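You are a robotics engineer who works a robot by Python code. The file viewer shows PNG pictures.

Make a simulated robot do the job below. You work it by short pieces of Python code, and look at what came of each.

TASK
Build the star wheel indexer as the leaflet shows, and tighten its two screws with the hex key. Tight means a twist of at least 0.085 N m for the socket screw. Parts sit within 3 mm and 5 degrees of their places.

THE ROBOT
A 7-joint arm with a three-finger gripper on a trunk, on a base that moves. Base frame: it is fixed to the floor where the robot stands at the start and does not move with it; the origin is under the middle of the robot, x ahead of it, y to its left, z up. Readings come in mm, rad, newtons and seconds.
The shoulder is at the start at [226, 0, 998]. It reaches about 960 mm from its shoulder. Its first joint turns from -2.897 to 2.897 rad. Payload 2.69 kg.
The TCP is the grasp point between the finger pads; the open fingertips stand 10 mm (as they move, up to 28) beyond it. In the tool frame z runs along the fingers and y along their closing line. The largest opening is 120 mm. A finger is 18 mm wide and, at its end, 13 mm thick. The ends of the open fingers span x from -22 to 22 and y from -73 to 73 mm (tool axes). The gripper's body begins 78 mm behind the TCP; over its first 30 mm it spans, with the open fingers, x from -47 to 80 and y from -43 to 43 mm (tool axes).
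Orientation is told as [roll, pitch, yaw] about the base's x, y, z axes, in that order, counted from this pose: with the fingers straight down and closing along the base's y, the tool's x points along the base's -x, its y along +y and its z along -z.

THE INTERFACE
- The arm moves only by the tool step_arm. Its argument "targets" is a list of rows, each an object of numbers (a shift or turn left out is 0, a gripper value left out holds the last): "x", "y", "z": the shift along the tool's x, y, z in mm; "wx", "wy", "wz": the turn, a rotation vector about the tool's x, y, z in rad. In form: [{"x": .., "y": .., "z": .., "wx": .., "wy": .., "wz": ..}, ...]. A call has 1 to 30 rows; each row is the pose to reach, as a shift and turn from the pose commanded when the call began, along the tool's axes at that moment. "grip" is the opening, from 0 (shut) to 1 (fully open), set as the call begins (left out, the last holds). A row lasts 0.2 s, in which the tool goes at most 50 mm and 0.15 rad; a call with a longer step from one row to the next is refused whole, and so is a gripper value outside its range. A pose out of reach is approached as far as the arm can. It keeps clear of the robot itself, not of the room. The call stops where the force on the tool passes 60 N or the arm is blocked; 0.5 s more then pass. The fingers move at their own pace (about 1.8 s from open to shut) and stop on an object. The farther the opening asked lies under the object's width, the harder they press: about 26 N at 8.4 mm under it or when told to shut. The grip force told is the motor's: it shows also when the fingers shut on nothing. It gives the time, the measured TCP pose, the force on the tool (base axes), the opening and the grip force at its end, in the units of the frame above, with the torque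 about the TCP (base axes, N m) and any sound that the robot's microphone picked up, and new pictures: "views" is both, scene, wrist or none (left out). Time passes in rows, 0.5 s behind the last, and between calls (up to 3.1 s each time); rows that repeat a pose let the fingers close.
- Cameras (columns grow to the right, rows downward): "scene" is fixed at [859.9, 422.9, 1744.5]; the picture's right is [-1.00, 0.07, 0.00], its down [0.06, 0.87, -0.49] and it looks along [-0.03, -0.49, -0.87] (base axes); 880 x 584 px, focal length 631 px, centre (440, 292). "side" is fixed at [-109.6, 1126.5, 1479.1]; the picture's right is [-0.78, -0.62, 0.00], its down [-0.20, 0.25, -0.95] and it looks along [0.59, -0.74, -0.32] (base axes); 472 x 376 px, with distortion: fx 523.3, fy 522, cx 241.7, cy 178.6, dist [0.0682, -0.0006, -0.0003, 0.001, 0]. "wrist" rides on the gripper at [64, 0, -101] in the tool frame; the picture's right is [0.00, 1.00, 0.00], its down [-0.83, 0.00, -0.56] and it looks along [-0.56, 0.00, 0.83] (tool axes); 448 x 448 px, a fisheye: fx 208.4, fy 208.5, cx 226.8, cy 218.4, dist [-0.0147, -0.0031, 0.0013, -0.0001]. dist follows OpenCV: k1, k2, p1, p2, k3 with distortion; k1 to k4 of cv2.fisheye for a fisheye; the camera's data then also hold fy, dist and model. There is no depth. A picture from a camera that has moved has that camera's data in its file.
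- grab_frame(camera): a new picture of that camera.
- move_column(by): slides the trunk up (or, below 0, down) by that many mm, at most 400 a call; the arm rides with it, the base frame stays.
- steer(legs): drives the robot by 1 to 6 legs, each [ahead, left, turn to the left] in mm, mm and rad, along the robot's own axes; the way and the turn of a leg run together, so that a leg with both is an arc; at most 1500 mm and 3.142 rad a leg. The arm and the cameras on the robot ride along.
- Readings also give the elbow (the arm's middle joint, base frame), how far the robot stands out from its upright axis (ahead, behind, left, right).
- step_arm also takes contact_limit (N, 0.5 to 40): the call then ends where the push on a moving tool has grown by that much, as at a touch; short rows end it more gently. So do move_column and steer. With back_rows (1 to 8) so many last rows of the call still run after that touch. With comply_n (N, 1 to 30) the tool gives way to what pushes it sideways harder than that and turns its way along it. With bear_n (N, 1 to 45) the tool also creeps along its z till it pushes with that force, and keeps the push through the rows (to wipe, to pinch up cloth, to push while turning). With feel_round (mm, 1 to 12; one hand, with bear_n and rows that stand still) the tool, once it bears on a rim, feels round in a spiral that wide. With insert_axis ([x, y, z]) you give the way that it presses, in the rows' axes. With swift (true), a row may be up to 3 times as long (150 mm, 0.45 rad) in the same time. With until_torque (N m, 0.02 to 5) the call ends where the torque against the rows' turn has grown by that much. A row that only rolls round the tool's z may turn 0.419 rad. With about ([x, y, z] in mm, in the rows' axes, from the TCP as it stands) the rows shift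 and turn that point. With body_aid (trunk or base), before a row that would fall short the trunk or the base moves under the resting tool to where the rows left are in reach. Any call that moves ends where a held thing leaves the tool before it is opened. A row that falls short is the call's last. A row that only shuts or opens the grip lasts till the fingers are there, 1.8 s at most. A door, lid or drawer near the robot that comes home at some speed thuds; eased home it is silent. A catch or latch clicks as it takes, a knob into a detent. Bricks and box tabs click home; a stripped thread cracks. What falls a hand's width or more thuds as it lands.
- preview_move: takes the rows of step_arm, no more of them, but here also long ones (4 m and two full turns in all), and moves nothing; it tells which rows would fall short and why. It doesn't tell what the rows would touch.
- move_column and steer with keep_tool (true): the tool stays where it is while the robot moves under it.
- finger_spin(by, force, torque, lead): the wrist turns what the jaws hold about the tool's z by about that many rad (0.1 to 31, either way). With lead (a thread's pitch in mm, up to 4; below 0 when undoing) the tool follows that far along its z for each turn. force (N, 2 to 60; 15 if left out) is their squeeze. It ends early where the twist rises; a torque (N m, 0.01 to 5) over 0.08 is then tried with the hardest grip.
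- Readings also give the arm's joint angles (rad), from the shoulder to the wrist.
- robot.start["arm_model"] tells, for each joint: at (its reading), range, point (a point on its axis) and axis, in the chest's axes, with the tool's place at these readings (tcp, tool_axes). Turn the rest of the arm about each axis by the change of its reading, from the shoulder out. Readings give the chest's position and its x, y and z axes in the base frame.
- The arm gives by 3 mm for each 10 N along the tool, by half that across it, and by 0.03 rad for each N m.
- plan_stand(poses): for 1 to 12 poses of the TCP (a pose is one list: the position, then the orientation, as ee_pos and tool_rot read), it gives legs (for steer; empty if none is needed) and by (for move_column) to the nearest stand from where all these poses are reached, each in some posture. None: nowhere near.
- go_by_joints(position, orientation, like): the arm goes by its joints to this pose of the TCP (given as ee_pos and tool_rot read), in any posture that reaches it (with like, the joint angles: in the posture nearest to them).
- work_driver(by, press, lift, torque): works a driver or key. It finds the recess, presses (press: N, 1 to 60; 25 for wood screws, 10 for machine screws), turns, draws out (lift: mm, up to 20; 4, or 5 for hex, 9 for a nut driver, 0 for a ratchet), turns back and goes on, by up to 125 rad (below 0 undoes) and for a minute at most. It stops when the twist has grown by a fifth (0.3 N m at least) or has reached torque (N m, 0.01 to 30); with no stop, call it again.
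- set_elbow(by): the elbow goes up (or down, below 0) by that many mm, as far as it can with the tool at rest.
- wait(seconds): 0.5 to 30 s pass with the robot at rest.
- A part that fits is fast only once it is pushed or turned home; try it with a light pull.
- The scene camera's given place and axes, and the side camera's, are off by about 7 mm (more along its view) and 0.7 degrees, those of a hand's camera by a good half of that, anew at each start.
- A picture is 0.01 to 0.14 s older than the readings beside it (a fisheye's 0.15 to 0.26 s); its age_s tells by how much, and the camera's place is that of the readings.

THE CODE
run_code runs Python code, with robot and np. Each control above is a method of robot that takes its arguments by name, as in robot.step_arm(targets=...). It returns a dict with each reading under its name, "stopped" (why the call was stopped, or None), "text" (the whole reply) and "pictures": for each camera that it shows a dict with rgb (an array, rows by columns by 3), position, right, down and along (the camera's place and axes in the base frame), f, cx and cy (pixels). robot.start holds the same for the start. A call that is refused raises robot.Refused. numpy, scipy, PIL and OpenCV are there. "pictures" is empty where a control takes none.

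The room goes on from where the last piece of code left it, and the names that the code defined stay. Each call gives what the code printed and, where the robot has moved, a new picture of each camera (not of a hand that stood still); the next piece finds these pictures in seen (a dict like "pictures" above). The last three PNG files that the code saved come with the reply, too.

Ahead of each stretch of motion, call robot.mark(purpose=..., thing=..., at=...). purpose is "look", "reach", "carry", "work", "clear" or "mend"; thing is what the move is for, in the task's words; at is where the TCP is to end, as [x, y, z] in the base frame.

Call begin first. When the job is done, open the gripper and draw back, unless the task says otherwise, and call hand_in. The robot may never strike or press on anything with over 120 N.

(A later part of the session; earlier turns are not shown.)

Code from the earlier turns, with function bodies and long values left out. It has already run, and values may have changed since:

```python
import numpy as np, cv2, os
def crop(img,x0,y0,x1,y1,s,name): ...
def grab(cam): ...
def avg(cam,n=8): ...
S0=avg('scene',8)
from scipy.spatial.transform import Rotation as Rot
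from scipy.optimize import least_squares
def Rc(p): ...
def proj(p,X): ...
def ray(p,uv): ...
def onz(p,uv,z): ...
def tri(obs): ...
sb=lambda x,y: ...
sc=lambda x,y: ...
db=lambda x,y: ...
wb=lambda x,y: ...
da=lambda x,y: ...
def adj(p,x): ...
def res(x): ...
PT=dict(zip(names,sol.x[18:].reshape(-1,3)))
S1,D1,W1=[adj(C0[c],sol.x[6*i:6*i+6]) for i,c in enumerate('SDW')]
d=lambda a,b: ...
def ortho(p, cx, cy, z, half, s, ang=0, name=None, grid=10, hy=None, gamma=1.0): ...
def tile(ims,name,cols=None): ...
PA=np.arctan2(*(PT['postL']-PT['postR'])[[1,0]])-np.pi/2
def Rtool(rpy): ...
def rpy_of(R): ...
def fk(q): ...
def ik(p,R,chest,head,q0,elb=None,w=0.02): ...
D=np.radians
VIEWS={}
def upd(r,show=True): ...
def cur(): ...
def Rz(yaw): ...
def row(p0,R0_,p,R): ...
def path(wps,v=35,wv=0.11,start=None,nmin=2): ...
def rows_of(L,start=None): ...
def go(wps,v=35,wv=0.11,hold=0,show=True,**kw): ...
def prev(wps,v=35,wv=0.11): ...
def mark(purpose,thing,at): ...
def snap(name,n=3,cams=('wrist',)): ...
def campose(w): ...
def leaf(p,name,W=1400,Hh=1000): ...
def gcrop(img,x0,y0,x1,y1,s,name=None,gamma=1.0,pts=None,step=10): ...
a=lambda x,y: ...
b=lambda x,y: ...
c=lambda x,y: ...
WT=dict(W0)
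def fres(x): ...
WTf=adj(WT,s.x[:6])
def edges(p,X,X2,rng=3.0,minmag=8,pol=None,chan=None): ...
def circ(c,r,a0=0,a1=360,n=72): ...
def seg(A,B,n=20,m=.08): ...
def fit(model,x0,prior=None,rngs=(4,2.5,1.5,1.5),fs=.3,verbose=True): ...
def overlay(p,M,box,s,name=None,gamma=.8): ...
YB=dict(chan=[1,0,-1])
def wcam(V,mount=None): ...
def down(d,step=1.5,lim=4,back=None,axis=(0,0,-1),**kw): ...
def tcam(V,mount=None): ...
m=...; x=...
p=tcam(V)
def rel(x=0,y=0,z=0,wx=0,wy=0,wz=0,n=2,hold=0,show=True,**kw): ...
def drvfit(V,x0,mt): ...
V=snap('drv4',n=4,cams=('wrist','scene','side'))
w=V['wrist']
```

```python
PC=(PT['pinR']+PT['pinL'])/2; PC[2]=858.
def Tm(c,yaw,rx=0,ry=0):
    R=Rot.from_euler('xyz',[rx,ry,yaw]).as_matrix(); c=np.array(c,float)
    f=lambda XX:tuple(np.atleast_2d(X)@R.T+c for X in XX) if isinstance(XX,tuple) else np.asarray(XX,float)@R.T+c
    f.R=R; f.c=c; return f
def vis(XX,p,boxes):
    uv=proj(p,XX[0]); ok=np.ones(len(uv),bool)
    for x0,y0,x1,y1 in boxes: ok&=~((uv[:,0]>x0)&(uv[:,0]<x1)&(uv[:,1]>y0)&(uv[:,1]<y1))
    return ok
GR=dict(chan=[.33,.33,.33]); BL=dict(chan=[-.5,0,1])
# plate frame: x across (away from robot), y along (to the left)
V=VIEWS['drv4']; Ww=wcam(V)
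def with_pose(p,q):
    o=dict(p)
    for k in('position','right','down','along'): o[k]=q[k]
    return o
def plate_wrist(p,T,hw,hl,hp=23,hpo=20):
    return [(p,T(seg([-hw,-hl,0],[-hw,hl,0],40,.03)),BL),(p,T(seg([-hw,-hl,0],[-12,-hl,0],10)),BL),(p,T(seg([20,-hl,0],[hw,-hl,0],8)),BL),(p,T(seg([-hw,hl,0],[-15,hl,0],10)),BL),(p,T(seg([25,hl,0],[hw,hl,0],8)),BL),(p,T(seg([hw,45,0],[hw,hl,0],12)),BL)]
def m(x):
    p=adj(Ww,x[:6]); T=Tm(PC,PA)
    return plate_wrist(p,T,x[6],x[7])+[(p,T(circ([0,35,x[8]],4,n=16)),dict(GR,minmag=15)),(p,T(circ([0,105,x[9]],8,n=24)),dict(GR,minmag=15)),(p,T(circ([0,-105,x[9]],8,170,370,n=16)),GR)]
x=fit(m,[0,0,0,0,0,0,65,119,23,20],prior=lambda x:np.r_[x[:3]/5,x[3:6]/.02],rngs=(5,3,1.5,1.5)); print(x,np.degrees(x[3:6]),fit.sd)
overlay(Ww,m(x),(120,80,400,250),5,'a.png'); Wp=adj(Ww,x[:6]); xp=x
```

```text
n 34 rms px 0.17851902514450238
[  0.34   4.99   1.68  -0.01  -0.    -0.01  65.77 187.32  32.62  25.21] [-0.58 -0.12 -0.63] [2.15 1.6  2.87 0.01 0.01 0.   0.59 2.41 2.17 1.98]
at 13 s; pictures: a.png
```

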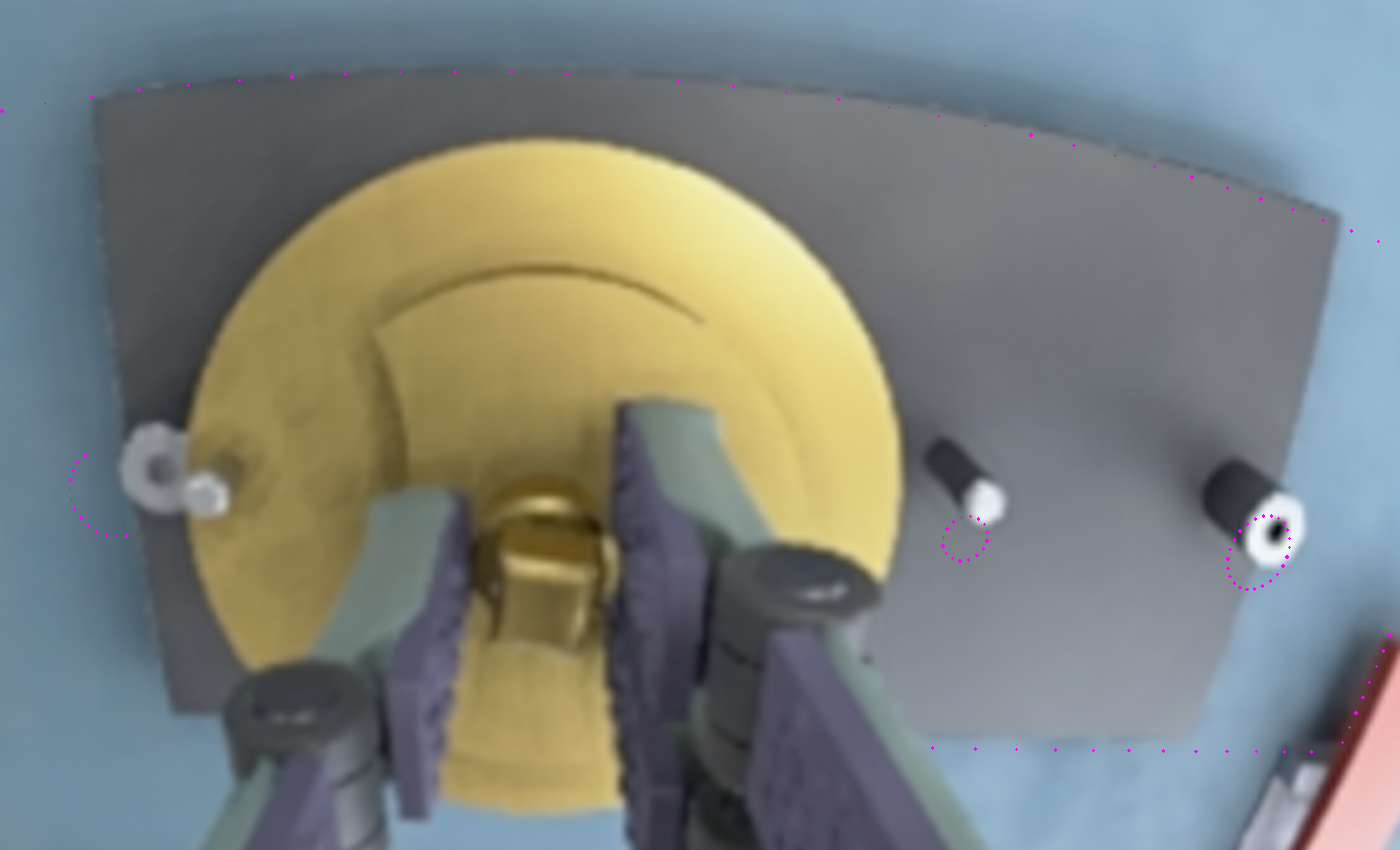

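```python
c=lambda x,y:(120+x/5,80+y/5)
O4={'c2':c(93,98),'c3':c(1340,215),'c4':c(1195,738),'c1':c(172,713),'pinL':c(984,502),'postL':c(1275,530),'postR':c(158,467)}
for k,uv in O4.items(): print(k,onz(Ww,uv,PT[k][2])-PT[k],onz(wcam(V,WTf),uv,PT[k][2])-PT[k])
T=Tm(PC,PA)
s=least_squares(lambda x:np.r_[np.concatenate([(proj(adj(Ww,x),PT[k])[0]-uv)/.5 for k,uv in O4.items()]),x[:3]/8,x[3:]/.03],np.zeros(6)); print(s.x,np.degrees(s.x[3:]),s.fun*.5)
x=fit(m,np.r_[s.x,64.7,119,23,20],prior=lambda x:np.r_[x[:3]/8,x[3:6]/.03,(x[6:]-[64.7,119,23,20])/1],rngs=(2,1.5,1.5)); print(x,np.degrees(x[3:6]),fit.sd)
overlay(Ww,m(x),(120,80,400,250),5,'a.png'); Wp=adj(Ww,x[:6]); xp=x
```

```text
c2 [-1.83  6.24  0.  ] [-0.68  4.56  0.  ]
c3 [-5.16  7.03  0.  ] [-4.17  7.43  0.  ]
c4 [-4.46 10.36  0.  ] [-3.89  8.34  0.  ]
c1 [-3.53  7.47  0.  ] [-2.63  6.71  0.  ]
pinL [-3.86  6.24  0.  ] [-2.18  5.84  0.  ]
postL [-4.33  6.4   0.  ] [-2.75  5.86  0.  ]
postR [-3.64  6.5   0.  ] [-1.81  5.54  0.  ]
[ 3.32 -2.    0.86 -0.02  0.   -0.01] [-1.07  0.09 -0.75] [ 0.24 -0.34 -0.1  -0.33 -0.8   0.24  0.17 -0.03 -0.26 -0.15  0.76  0.03
 -0.04  0.52  0.21 -0.13  0.05 -0.31  0.03 -0.22]
n 112 rms px 0.19755170100492522
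[  3.12  -3.42   1.53  -0.01   0.    -0.01  65.28 120.15  22.97  19.82] [-0.82  0.16 -0.62] [0.42 0.53 0.53 0.   0.   0.   0.13 0.28 0.44 0.36]
at 13 s; pictures: a.png
```

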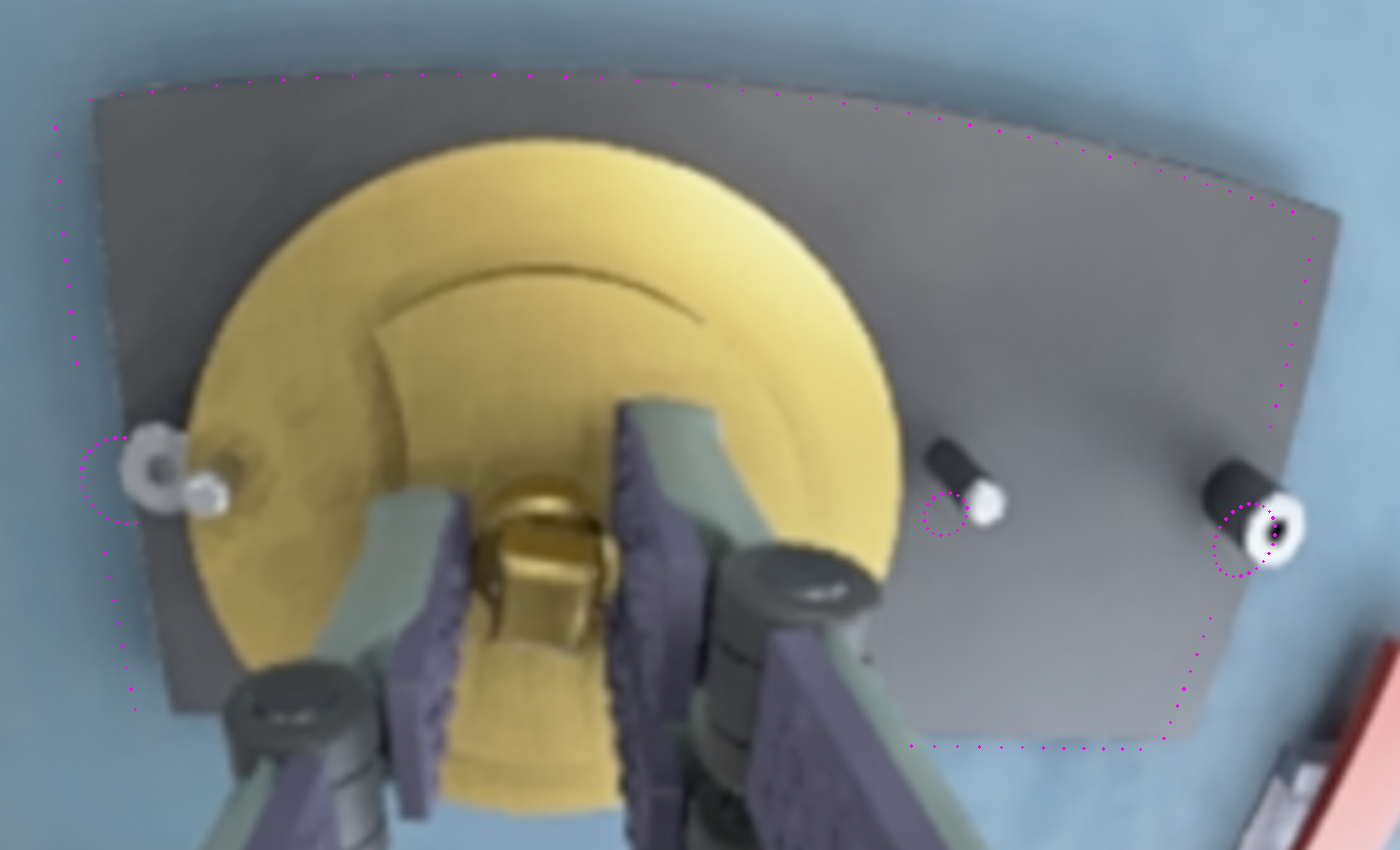

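```python
def overlay(p,M,box,s,name=None,gamma=.8):
    pts=[(proj(q,XX[0]),(255,0,255)) for q,XX,o in M if q['rgb'] is p['rgb']]
    return gcrop(p['rgb'],*box,s,name,gamma,pts)
TP=Tm(PC,PA); HW,HL=65.2,120.
# scene camera against the empty plate
def ms(x):
    p=adj(S1,x[:6]); return [(p,TP(seg([HW,-HL,0],[HW,HL,0],30)),BL) ][:0]+[(p,TP(seg([-HW,-HL,0],[-HW,HL,0],30)),BL),(p,TP(seg([-HW,-HL,0],[-15,-HL,0],10)),BL),(p,TP(seg([15,-HL,0],[HW,-HL,0],10)),BL)]+[(p,TP(circ([0,y,23],4,n=12)),dict(GR,minmag=15)) for y in(-35,35)]+[(p,TP(circ([0,y,20],8,n=20)),dict(GR,minmag=15)) for y in(-105,105)]
xs=fit(ms,np.zeros(6),prior=lambda x:np.r_[x[:3]/.5,x[3:6]/.002],rngs=(1.5,1.2,1.2)); print(xs,np.degrees(xs[3:])); S2=adj(S1,xs)
Sv=with_pose(V['scene'],S2)
def md(x):
    T=Tm(x[:3],0,x[3],x[4])
    return [(Wp,T(circ([0,0,0],56,105,270,50)),YB),(Wp,T(circ([0,0,0],56,0,20,8)),YB),(Wp,T(circ([0,0,0],56,290,305,5)),YB),(Sv,T(circ([0,0,0],56,-60,30,25)),YB),(Sv,T(circ([0,0,0],56,160,195,12)),YB),(Sv,T(circ([0,0,-4],56,50,130,25)),YB)]
x0=Wp['position']+V['R']@(np.array([.9,1.7,44.5])-WT['position']); print(x0)
xd=fit(md,np.r_[x0,0,0],rngs=(5,3,1.5,1.5)); print(xd,np.degrees(xd[3:]),fit.sd,np.degrees(fit.sd[3:])); print('pin',TP([0,-35,23]))
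xw=fit(lambda x:md(x)[:3],xd,prior=lambda x:x[3:]/.05,rngs=(1.5,1.5)); print(xw,np.degrees(xw[3:]),fit.sd,np.degrees(fit.sd[3:]))
print('sqtop',onz(Wp,c(540,610),xd[2]+32),'drivepin',onz(Wp,c(206,494),xd[2]+11))
tile([overlay(Ww,md(xd),(140,95,320,255),4.5),overlay(Sv,md(xd),(440,250,540,350),7.2)],'a.png')
```

```text
n 114 rms px 0.19721823688042114
[-0.01 -0.58 -0.37  0.   -0.    0.  ] [ 0.03 -0.    0.01]
[754.8  -39.73 890.82]
n 89 rms px 0.3127321335907666
[754.09 -39.82 888.76  -0.14  -0.14] [-8.17 -7.81] [0.1  0.1  0.28 0.01 0.01] [0.45 0.37]
pin [751.97 -38.09 881.  ]
n 63 rms px 0.09360579581631175
[754.45 -42.38 891.3   -0.02  -0.07] [-0.95 -3.77] [0.06 0.1  0.17 0.01 0.  ] [0.39 0.28]
sqtop [755.04 -42.6  920.76] drivepin [755.75 -92.66 899.76]
at 13 s; pictures: a.png
```

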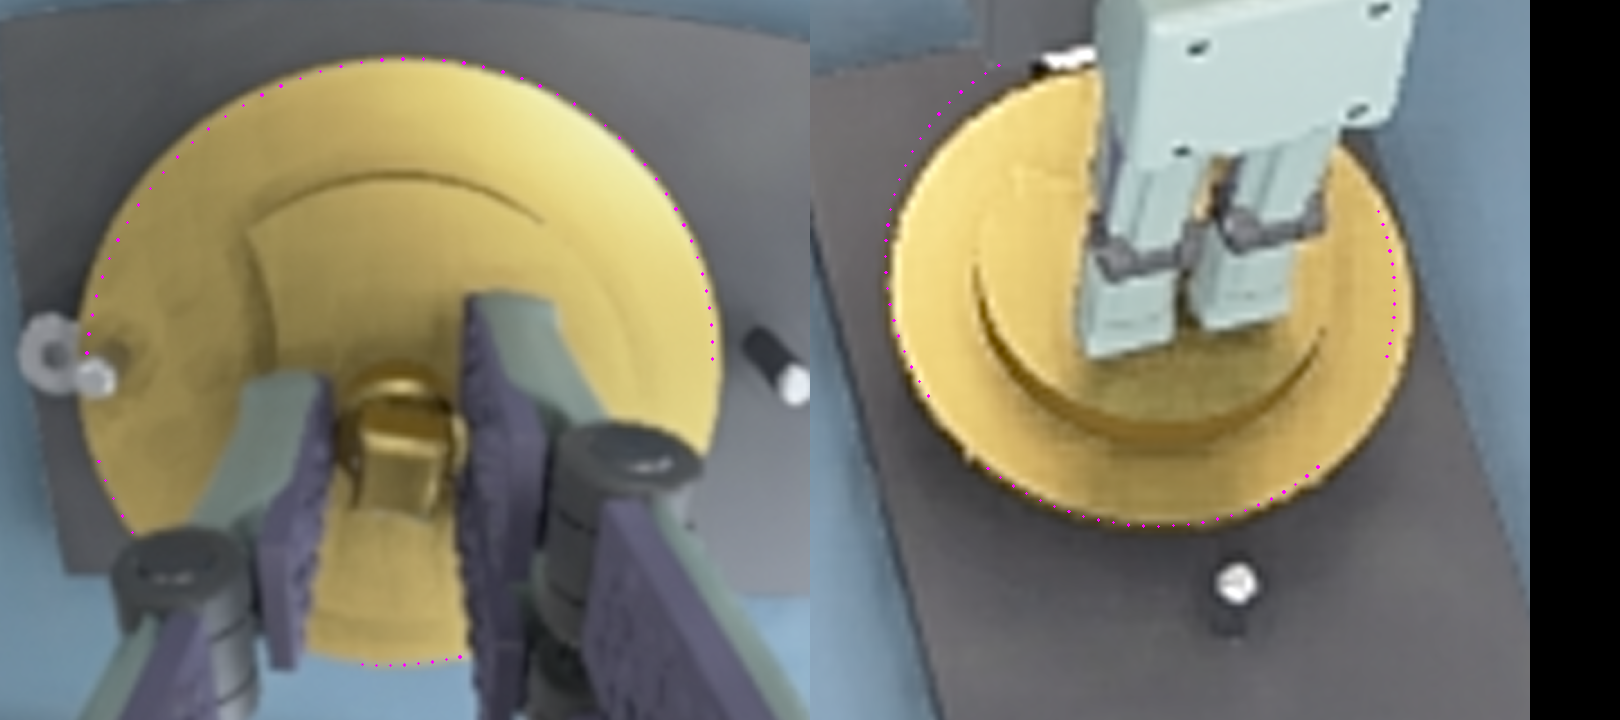

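```python
print([V[c_]['age_s'] for c_ in('wrist','scene','side')], V['wrist']['position'])
g=robot.grab_frame(camera='wrist'); print(g['text'],g['taken'],g['pictures']['wrist']['position'])
g=g['pictures']['wrist']; print(np.abs(cv2.GaussianBlur(g['rgb'].astype(float)-V['wrist']['rgb'],(0,0),1.5)).max())
r=upd(robot.wait(seconds=0.5))
V5=snap('drv5',n=4,cams=('wrist','scene','side')); print(V5['wrist']['position'])
for c_ in('wrist','scene'): print(c_,np.abs(cv2.GaussianBlur(V5[c_]['rgb']-V[c_]['rgb'],(0,0),1.5)).max())
gcrop(V5['wrist']['rgb'],120,80,400,250,5,'a.png',.8)
tile([gcrop(q['rgb'],430,230,560,410,5,None,.8) for q in(S0,V5['scene'])],'b.png')
```

```text
[0.244, 0.03, 0.027] [ 688.9  -48.9 1033.8]
taken  [ 688.9  -48.9 1033.8]
4.606708844364923
t 13.1 pos [753.1, -37.5, 933.8] rot [-0.29  0.17 10.26] F [-1.0, -0.6, -3.5] T [-0.13, 0.06, -0.03] w 19.1 gf 25.3 stop None
   q [ 0.91  1.91 -1.23  2.18 -1.1   1.64 -1.98] elb [639.2, -379.7, 1128.8] chest [309.0, -132.7, 997.6]
   > mean force: [-1.26, -2.22, -4.11]
[ 689.2  -49.1 1033.9]
wrist 140.01243495537426
scene 36.92741392105487
at 13 s; pictures: scene, wrist, side, a.png, b.png
```

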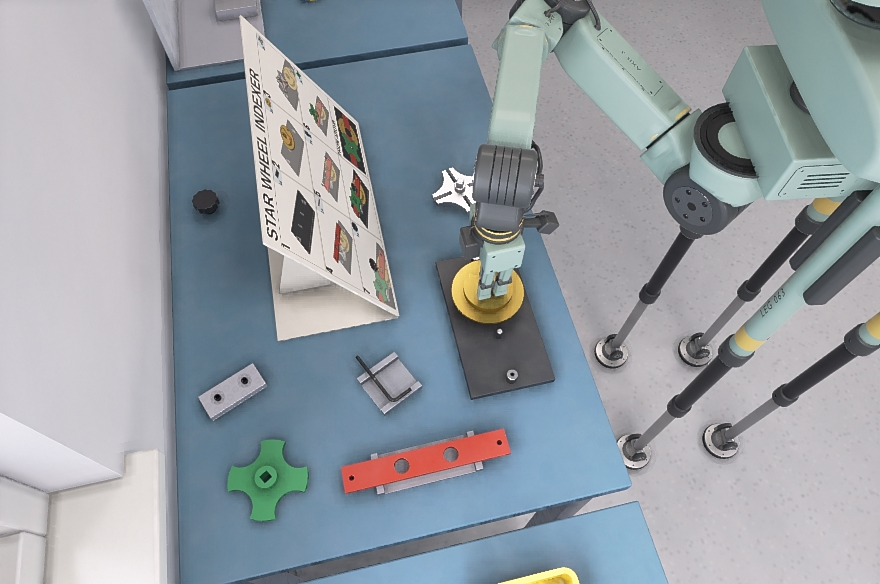

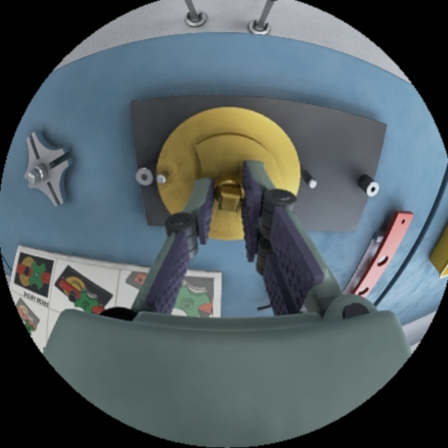

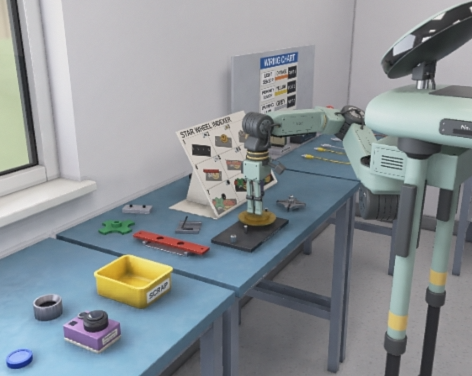

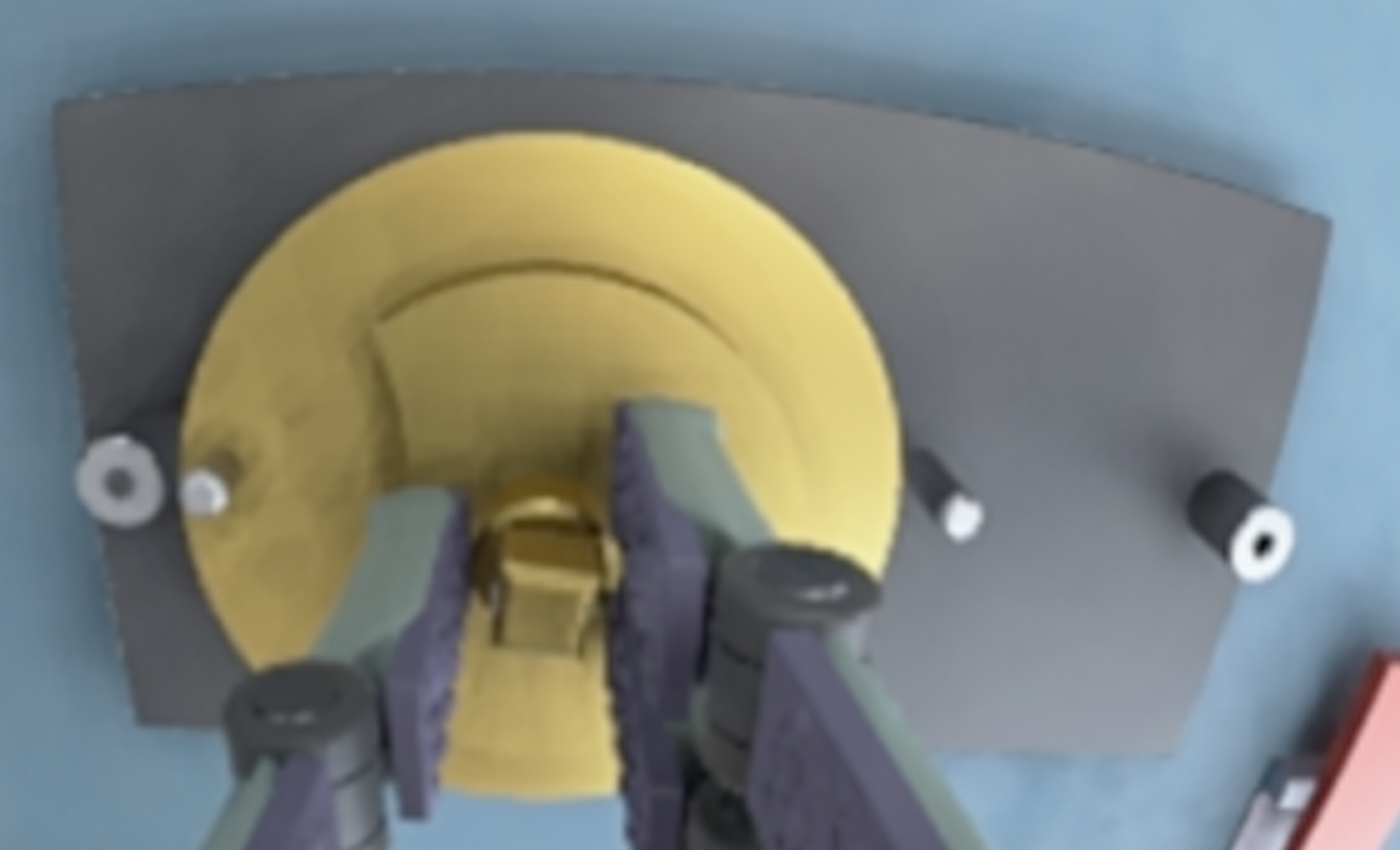

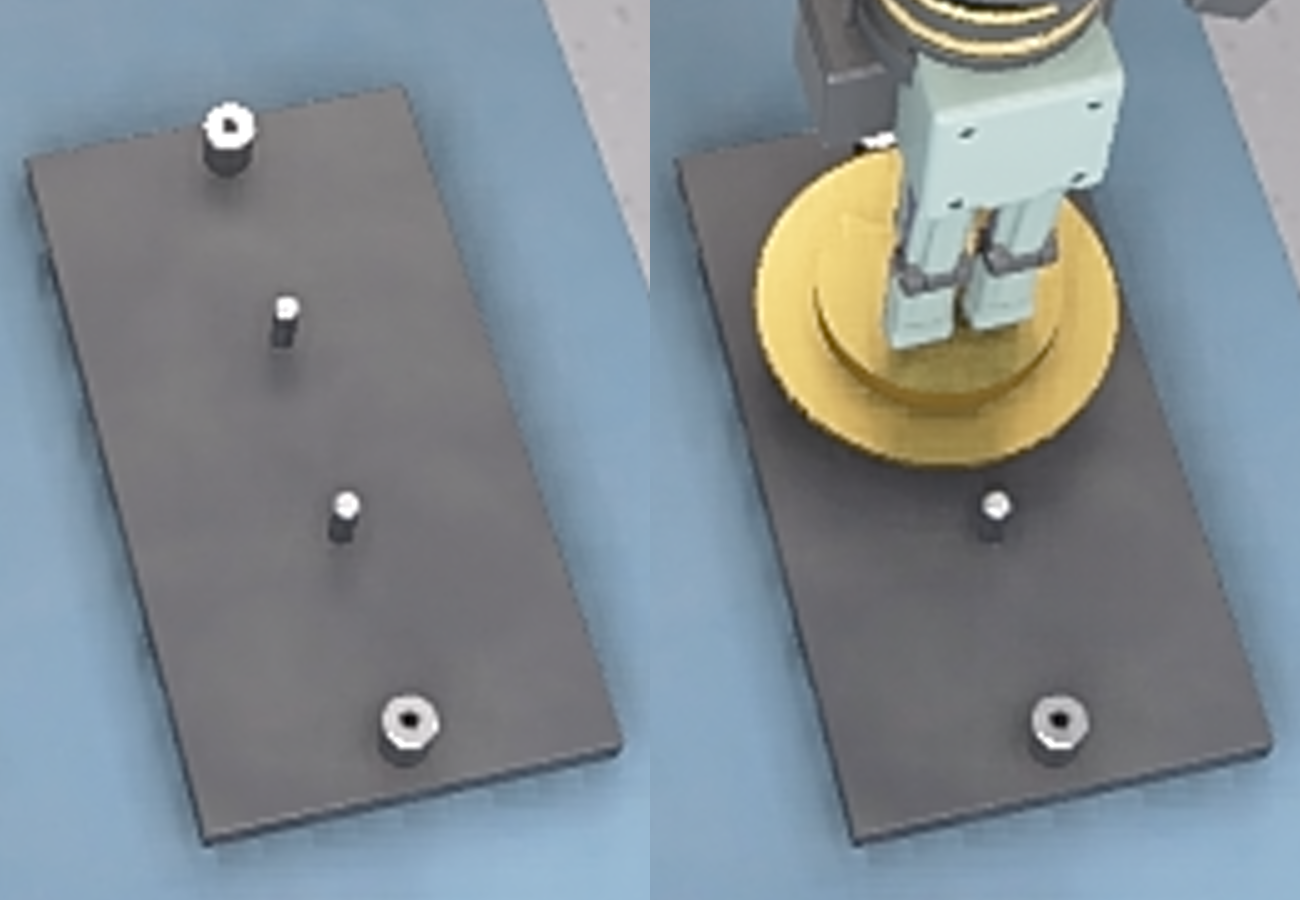

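```python
V=V5; Ww=wcam(V)
def platecam(V,extra,x0=None,rngs=(4,2.5,1.5,1.5)):
    Ww=wcam(V)
    m=lambda x:extra(adj(Ww,x))
    x=fit(m,np.zeros(6) if x0 is None else x0,prior=lambda x:np.r_[x[:3]/5,x[3:6]/.02],rngs=rngs)
    print('cam corr',x[:3],np.degrees(x[3:])); return adj(Ww,x),m(x)
G15=dict(GR,minmag=15)
ex=lambda p:plate_wrist(p,TP,HW,HL)+[(p,TP(circ([0,35,23],4,n=16)),G15),(p,TP(circ([0,105,20],8,n=24)),G15),(p,TP(circ([0,-105,20],8,n=24)),GR)]
Wp,Mp=platecam(V,ex); Sv=with_pose(V['scene'],S2)
xd=fit(md,[752.7,-37,889,0,0],rngs=(4,2.5,1.5,1.5)); print(xd,np.degrees(xd[3:]),fit.sd,np.degrees(fit.sd[3:])); print('pin',TP([0,-35,23]))
xw=fit(lambda x:md(x)[:3],xd,prior=lambda x:x[3:]/.05,rngs=(1.5,1.5)); print(xw,np.degrees(xw[3:]))
print('sqtop',onz(Wp,c(542,610),xd[2]+32),'drivepin',onz(Wp,c(204,493),xd[2]+11))
overlay(Ww,md(xd)+Mp,(120,80,400,250),5,'a.png'); overlay(Sv,md(xd),(440,250,540,350),7.2,'b.png')
```

```text
n 118 rms px 0.19180780797672162
cam corr [ 1.13  1.95 -3.32] [-0.73  0.01 -0.22]
n 125 rms px 0.17752986896207618
[752.13 -37.31 887.4    0.     0.  ] [0.03 0.1 ] [0.05 0.06 0.14 0.   0.  ] [0.2  0.21]
pin [751.97 -38.09 881.  ]
n 63 rms px 0.06387176837218181
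[752.   -37.   887.05  -0.02  -0.01] [-1.16 -0.37]
sqtop [751.62 -36.65 919.4 ] drivepin [752.81 -85.89 898.4 ]
at 13 s; pictures: a.png, b.png
```

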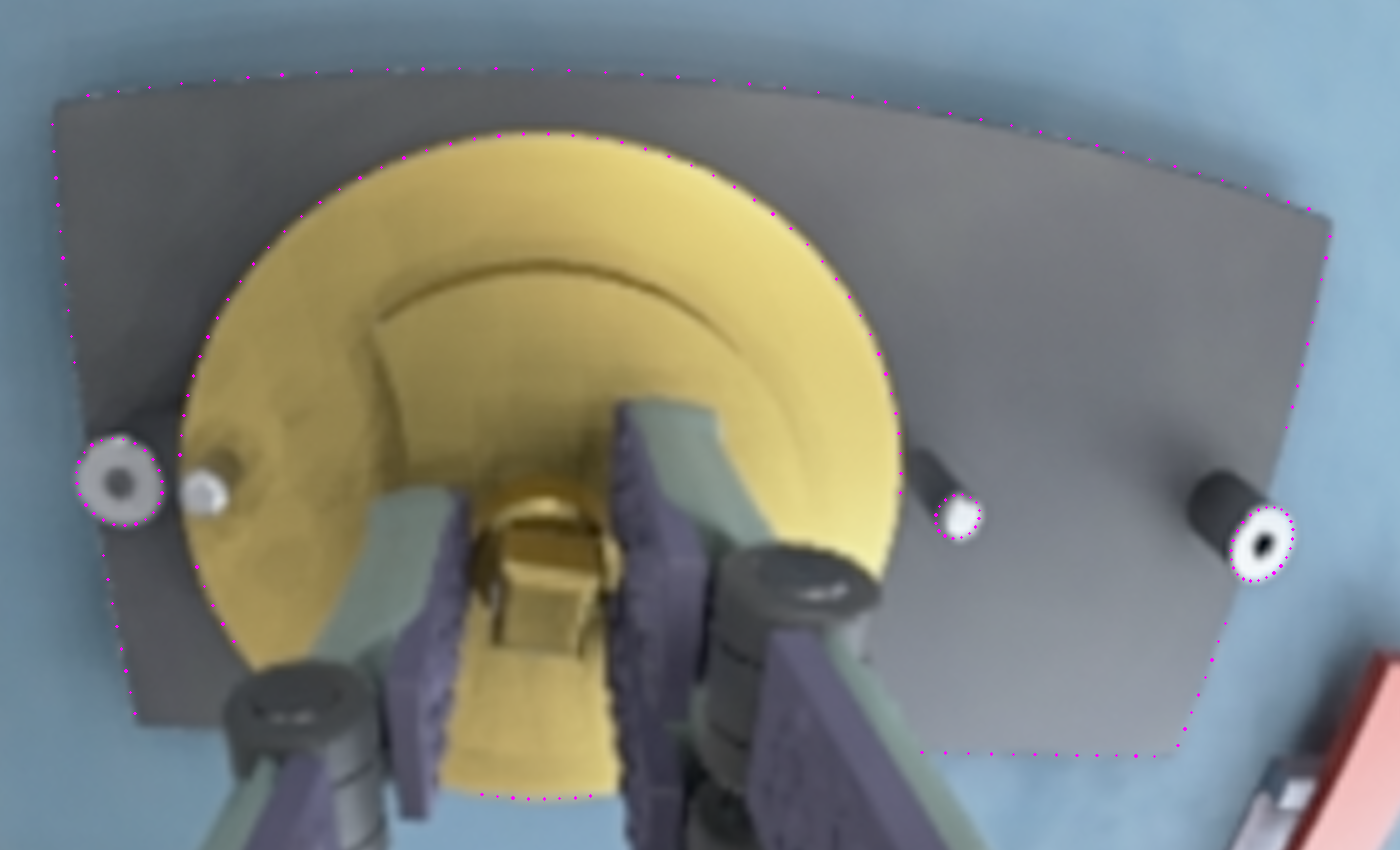

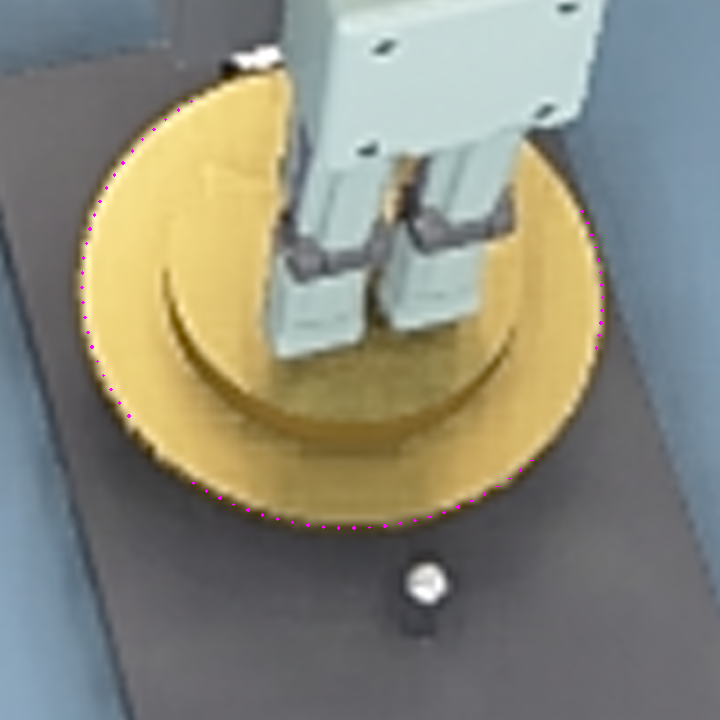

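```python
def wrel(d=(0,0,0),yaw=0,about=None,n=2,hold=0,**kw):
    """shift in base axes and turn about the vertical (through 'about', base point offset from the TCP)"""
    p,R=cur(); L=[]
    for i in range(1,n+1):
        Q=Rot.from_euler('z',D(yaw)*i/n).as_matrix(); o=np.zeros(3) if about is None else np.array(about,float)
        L.append((p+np.array(d,float)*i/n+o-Q@o,Q@R))
    return upd(robot.step_arm(targets=rows_of(L+[L[-1]]*hold),**kw))
r=wrel((-0.1,-0.9,0),7.9,about=(-.1,.8,0),n=3)
r=down(27,1.5,6)
V=snap('drv6',cams=('wrist','scene'))
gcrop(V['wrist']['rgb'],100,60,400,280,4.5,'a.png',.8)
```

```text
t 14.1 pos [752.8, -39.0, 933.4] rot [-0.23  0.4  18.16] F [-0.4, 0.4, -7.4] T [0.01, -0.04, -0.02] w 19.1 gf 26.3 stop None
   q [ 0.91  1.89 -1.23  2.18 -1.11  1.66 -2.11] elb [640.4, -382.5, 1124.9] chest [309.2, -131.4, 999.2]
   > joints allow a turn about the tool's z of: [5.236, -1.047]
t 18.0 pos [753.4, -39.0, 911.1] rot [-0.23  0.4  18.05] F [-0.2, 0.4, -5.8] T [-0.01, 0.01, 0.05] w 19.1 gf 25.7 stop stopped in row 17: the force on the tool changed by as much as was asked; the commanded pose now lies on the row's line, as far along as the tool got
   q [ 0.91  1.86 -1.27  2.21 -1.15  1.63 -2.1 ] elb [646.3, -380.7, 1117.0] chest [309.0, -131.4, 999.2]
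   > joints allow a turn about the tool's z of: [5.236, -0.873]
   > stopped in row 17: the force on the tool changed by as much as was asked; the commanded pose now lies on the row's line, as far along as the tool got
at 18 s; pictures: scene, wrist, side, a.png
```

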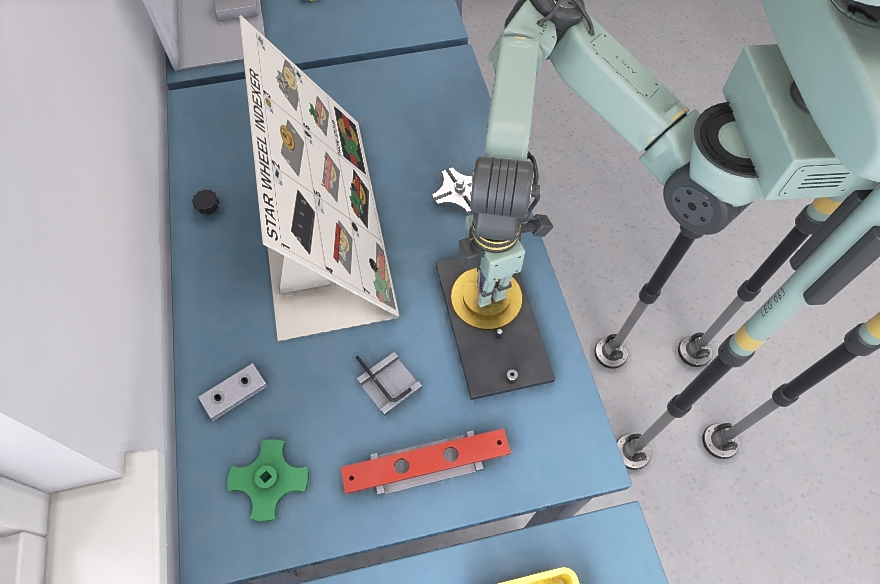

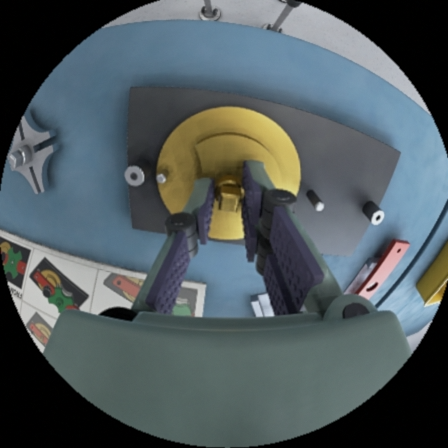

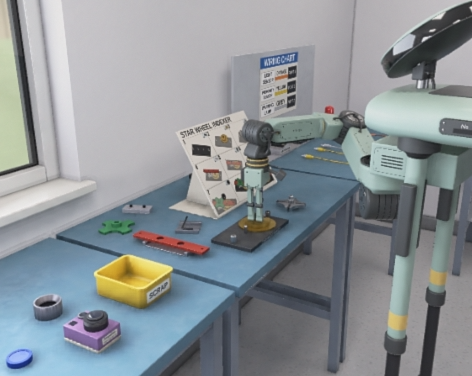

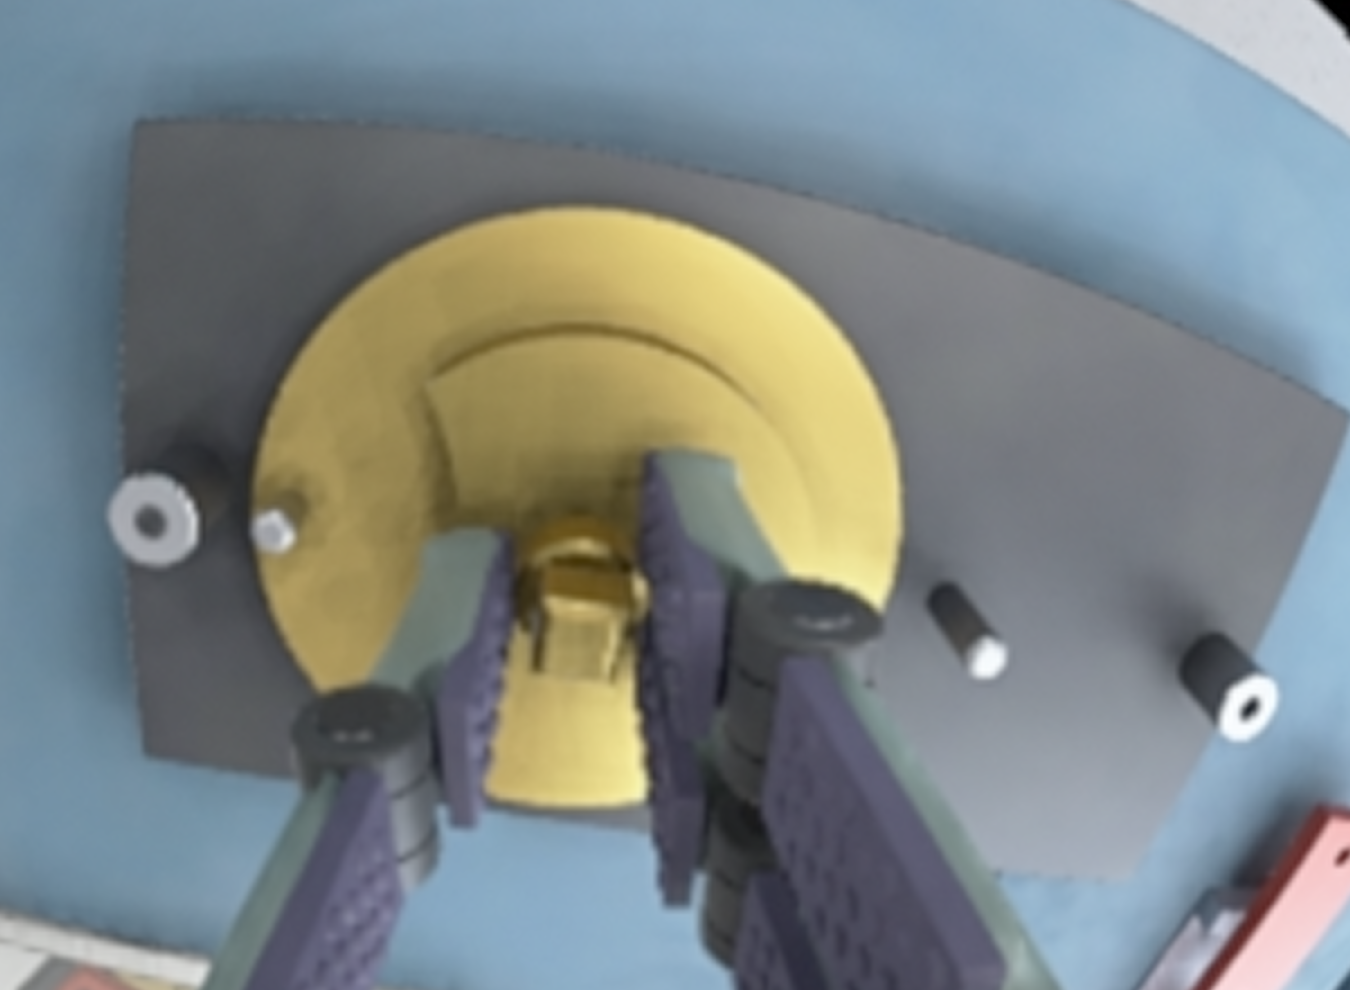

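```python
ex2=lambda p:plate_wrist(p,TP,HW,HL)[:5]+[(p,TP(circ([0,35,23],4,n=16)),G15),(p,TP(circ([0,105,20],8,n=24)),G15),(p,TP(circ([0,-105,20],8,n=24)),GR)]
Wp,Mp=platecam(V,ex2); Sv=with_pose(V['scene'],S2)
xd=fit(md,[752,-38,865,0,0],rngs=(4,2.5,1.5,1.5)); print(xd,np.degrees(xd[3:]))
q=onz(Wp,(100+273/4.5,60+531/4.5),xd[2]+11); print(q,np.degrees(np.arctan2(q[1]-xd[1],q[0]-xd[0]))%360,np.hypot(*(q-xd[:3])[:2]))
```

```text
n 97 rms px 0.19339148797106265
cam corr [ 1.55  1.3  -2.83] [-0.36 -0.08 -0.11]
n 125 rms px 0.12609044158328894
[752.47 -38.53 865.01   0.     0.  ] [0.05 0.16]
[759.8  -86.95 876.01] 278.6105584009041 48.96815385239775
at 18 s; pictures: none, as the robot has not moved
```

```python
r=rel(z=2.6,n=2,hold=1)
mark('clear','brass drive wheel',[755,-45,955])
r=rel(n=1,hold=1,grip=34/120)
# star's turn from the scene picture
def star_curves(T,z=0,sl=2.9):
    out=[]
    for k in range(4):
        Tk=lambda XX,k=k:T(Tm([0,0,0],k*np.pi/2)(XX))
        out+=[Tk(seg([22,sl,z],[48,sl,z],8)),Tk(seg([22,-sl,z],[48,-sl,z],8))]
    return out
def star_arcs(T,z=0,r=38.3,dc=70):
    return [T(circ([dc*np.cos(a),dc*np.sin(a),z],r,np.degrees(a)+180-36,np.degrees(a)+180+36,14)) for a in np.radians([45,135,225,315])]
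m=lambda x:[(S2,XX,dict(chan=[1,0,0],minmag=20)) for XX in star_arcs(Tm([x[0],x[1],864],x[2]),r=x[3])]
xs=fit(m,[775.5,-255,D(21),38.3],rngs=(3,2,1.5)); print(xs,np.degrees(xs[2])); overlay(S2,m(xs),(425,160,495,220),12,'a.png')
```

```text
t 18.6 pos [753.4, -39.0, 911.1] rot [-0.29  0.29 18.16] F [-0.2, -3.1, -0.3] T [-0.11, 0.02, 0.02] w 19.1 gf 25.9 stop None
   q [ 0.91  1.86 -1.27  2.21 -1.16  1.63 -2.1 ] elb [643.5, -380.4, 1113.6] chest [308.8, -131.6, 999.4]
   > joints allow a turn about the tool's z of: [5.236, -1.047]
t 19.8 pos [753.5, -38.9, 911.1] rot [-0.23  0.52 18.16] F [0.1, -0.6, -0.1] T [0.04, 0.01, -0.04] w 34.2 gf 0.1 stop None
   q [ 0.9   1.86 -1.27  2.2  -1.16  1.63 -2.1 ] elb [643.5, -380.4, 1113.6] chest [308.8, -131.4, 999.3]
   > mean force: [-0.23, -0.03, -1.2]
   > joints allow a turn about the tool's z of: [5.236, -0.873]
n 56 rms px 0.1374408647166266
[ 776.09 -254.14    0.39   38.19] 22.26936856483055
at 20 s; pictures: scene, wrist, side, a.png
```

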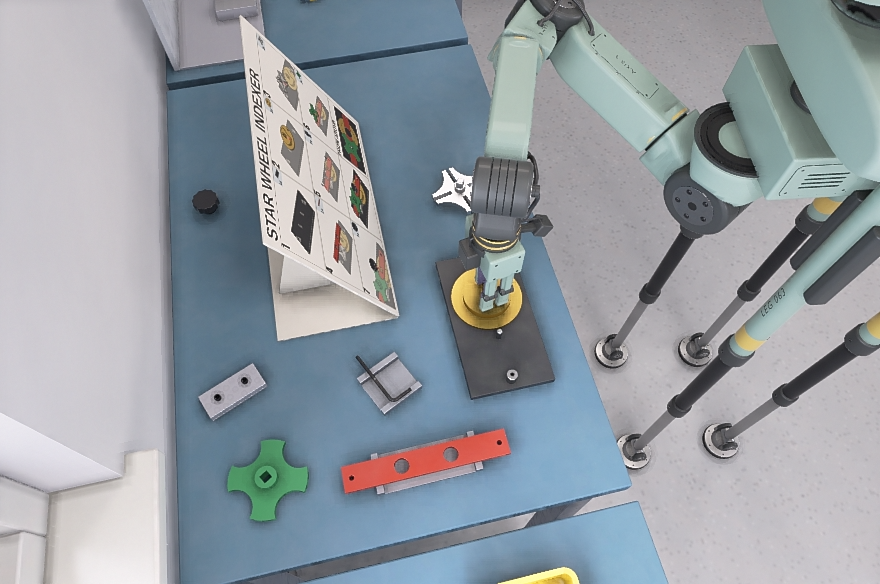

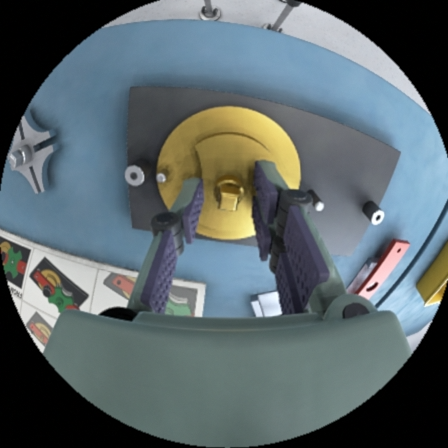

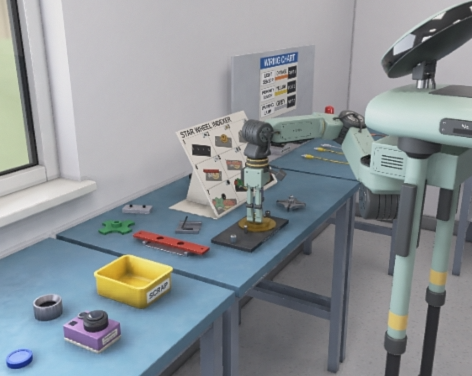

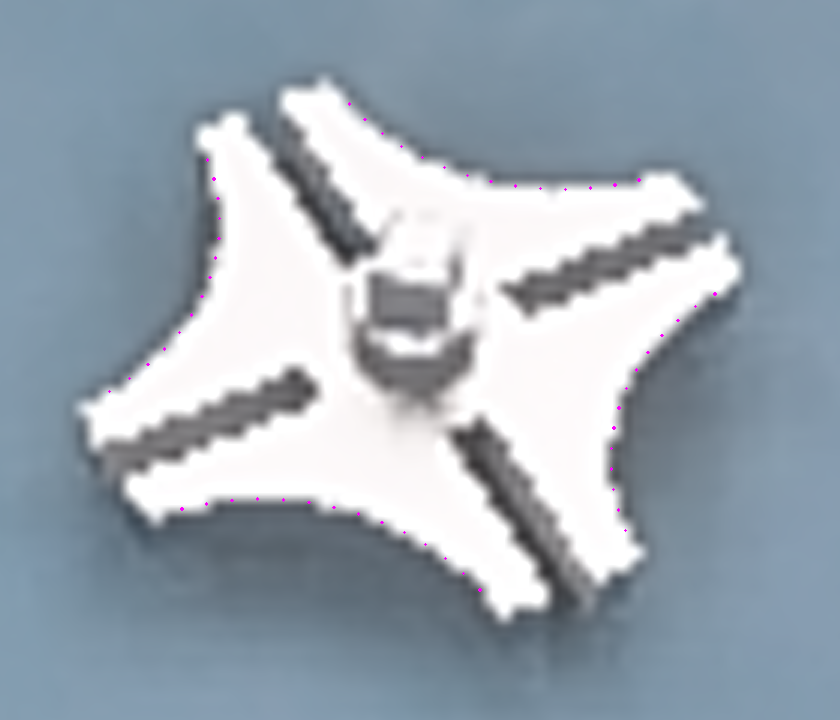

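```python
mark('reach','star wheel',[776,-256,895])
r=go([([753.5,-42,950],Rz(16)),([772,-220,955],Rz(-18)),([776,-256,932],Rz(-22.7))],hold=2,grip=30/120)
V=snap('star1',cams=('wrist','scene'))
for mt in (WT,WTf):
    p=tcam(V,mt)
    m=lambda x:[(p,XX,dict(chan=[1,0,-1],minmag=4)) for XX in star_arcs(Tm(x[:3],x[3]),r=38.3)]
    x=fit(m,[0,0,68,D(45)],rngs=(6,3,2,1.5)); print(x,np.degrees(x[3]),V['p']+V['R']@x[:3])
overlay(p,m(x),(140,90,320,250),6,'a.png')
```

```text
t 22.3 pos [777.4, -255.9, 929.1] rot [  0.17  -0.23 -22.29] F [0.0, 0.5, 0.5] T [-0.03, -0.03, -0.01] w 30.0 gf 0.0 stop None
   q [ 1.42  1.8  -1.23  2.1  -1.2   1.73 -2.01] elb [491.1, -471.6, 1092.9] chest [308.8, -131.5, 999.5]
   > mean force: [-0.29, -0.21, -0.14]
   > joints allow a turn about the tool's z of: [1.047, -1.047]
n 38 rms px 0.10948452817063868
[-0.08 -1.19 65.72  0.79] 45.04619847686963 [ 777.34 -256.94  863.37]
n 38 rms px 0.13561707144038643
[-1.49 -2.29 65.87  0.79] 45.19089838195922 [ 778.23 -258.5   863.23]
at 22 s; pictures: scene, wrist, side, a.png
```

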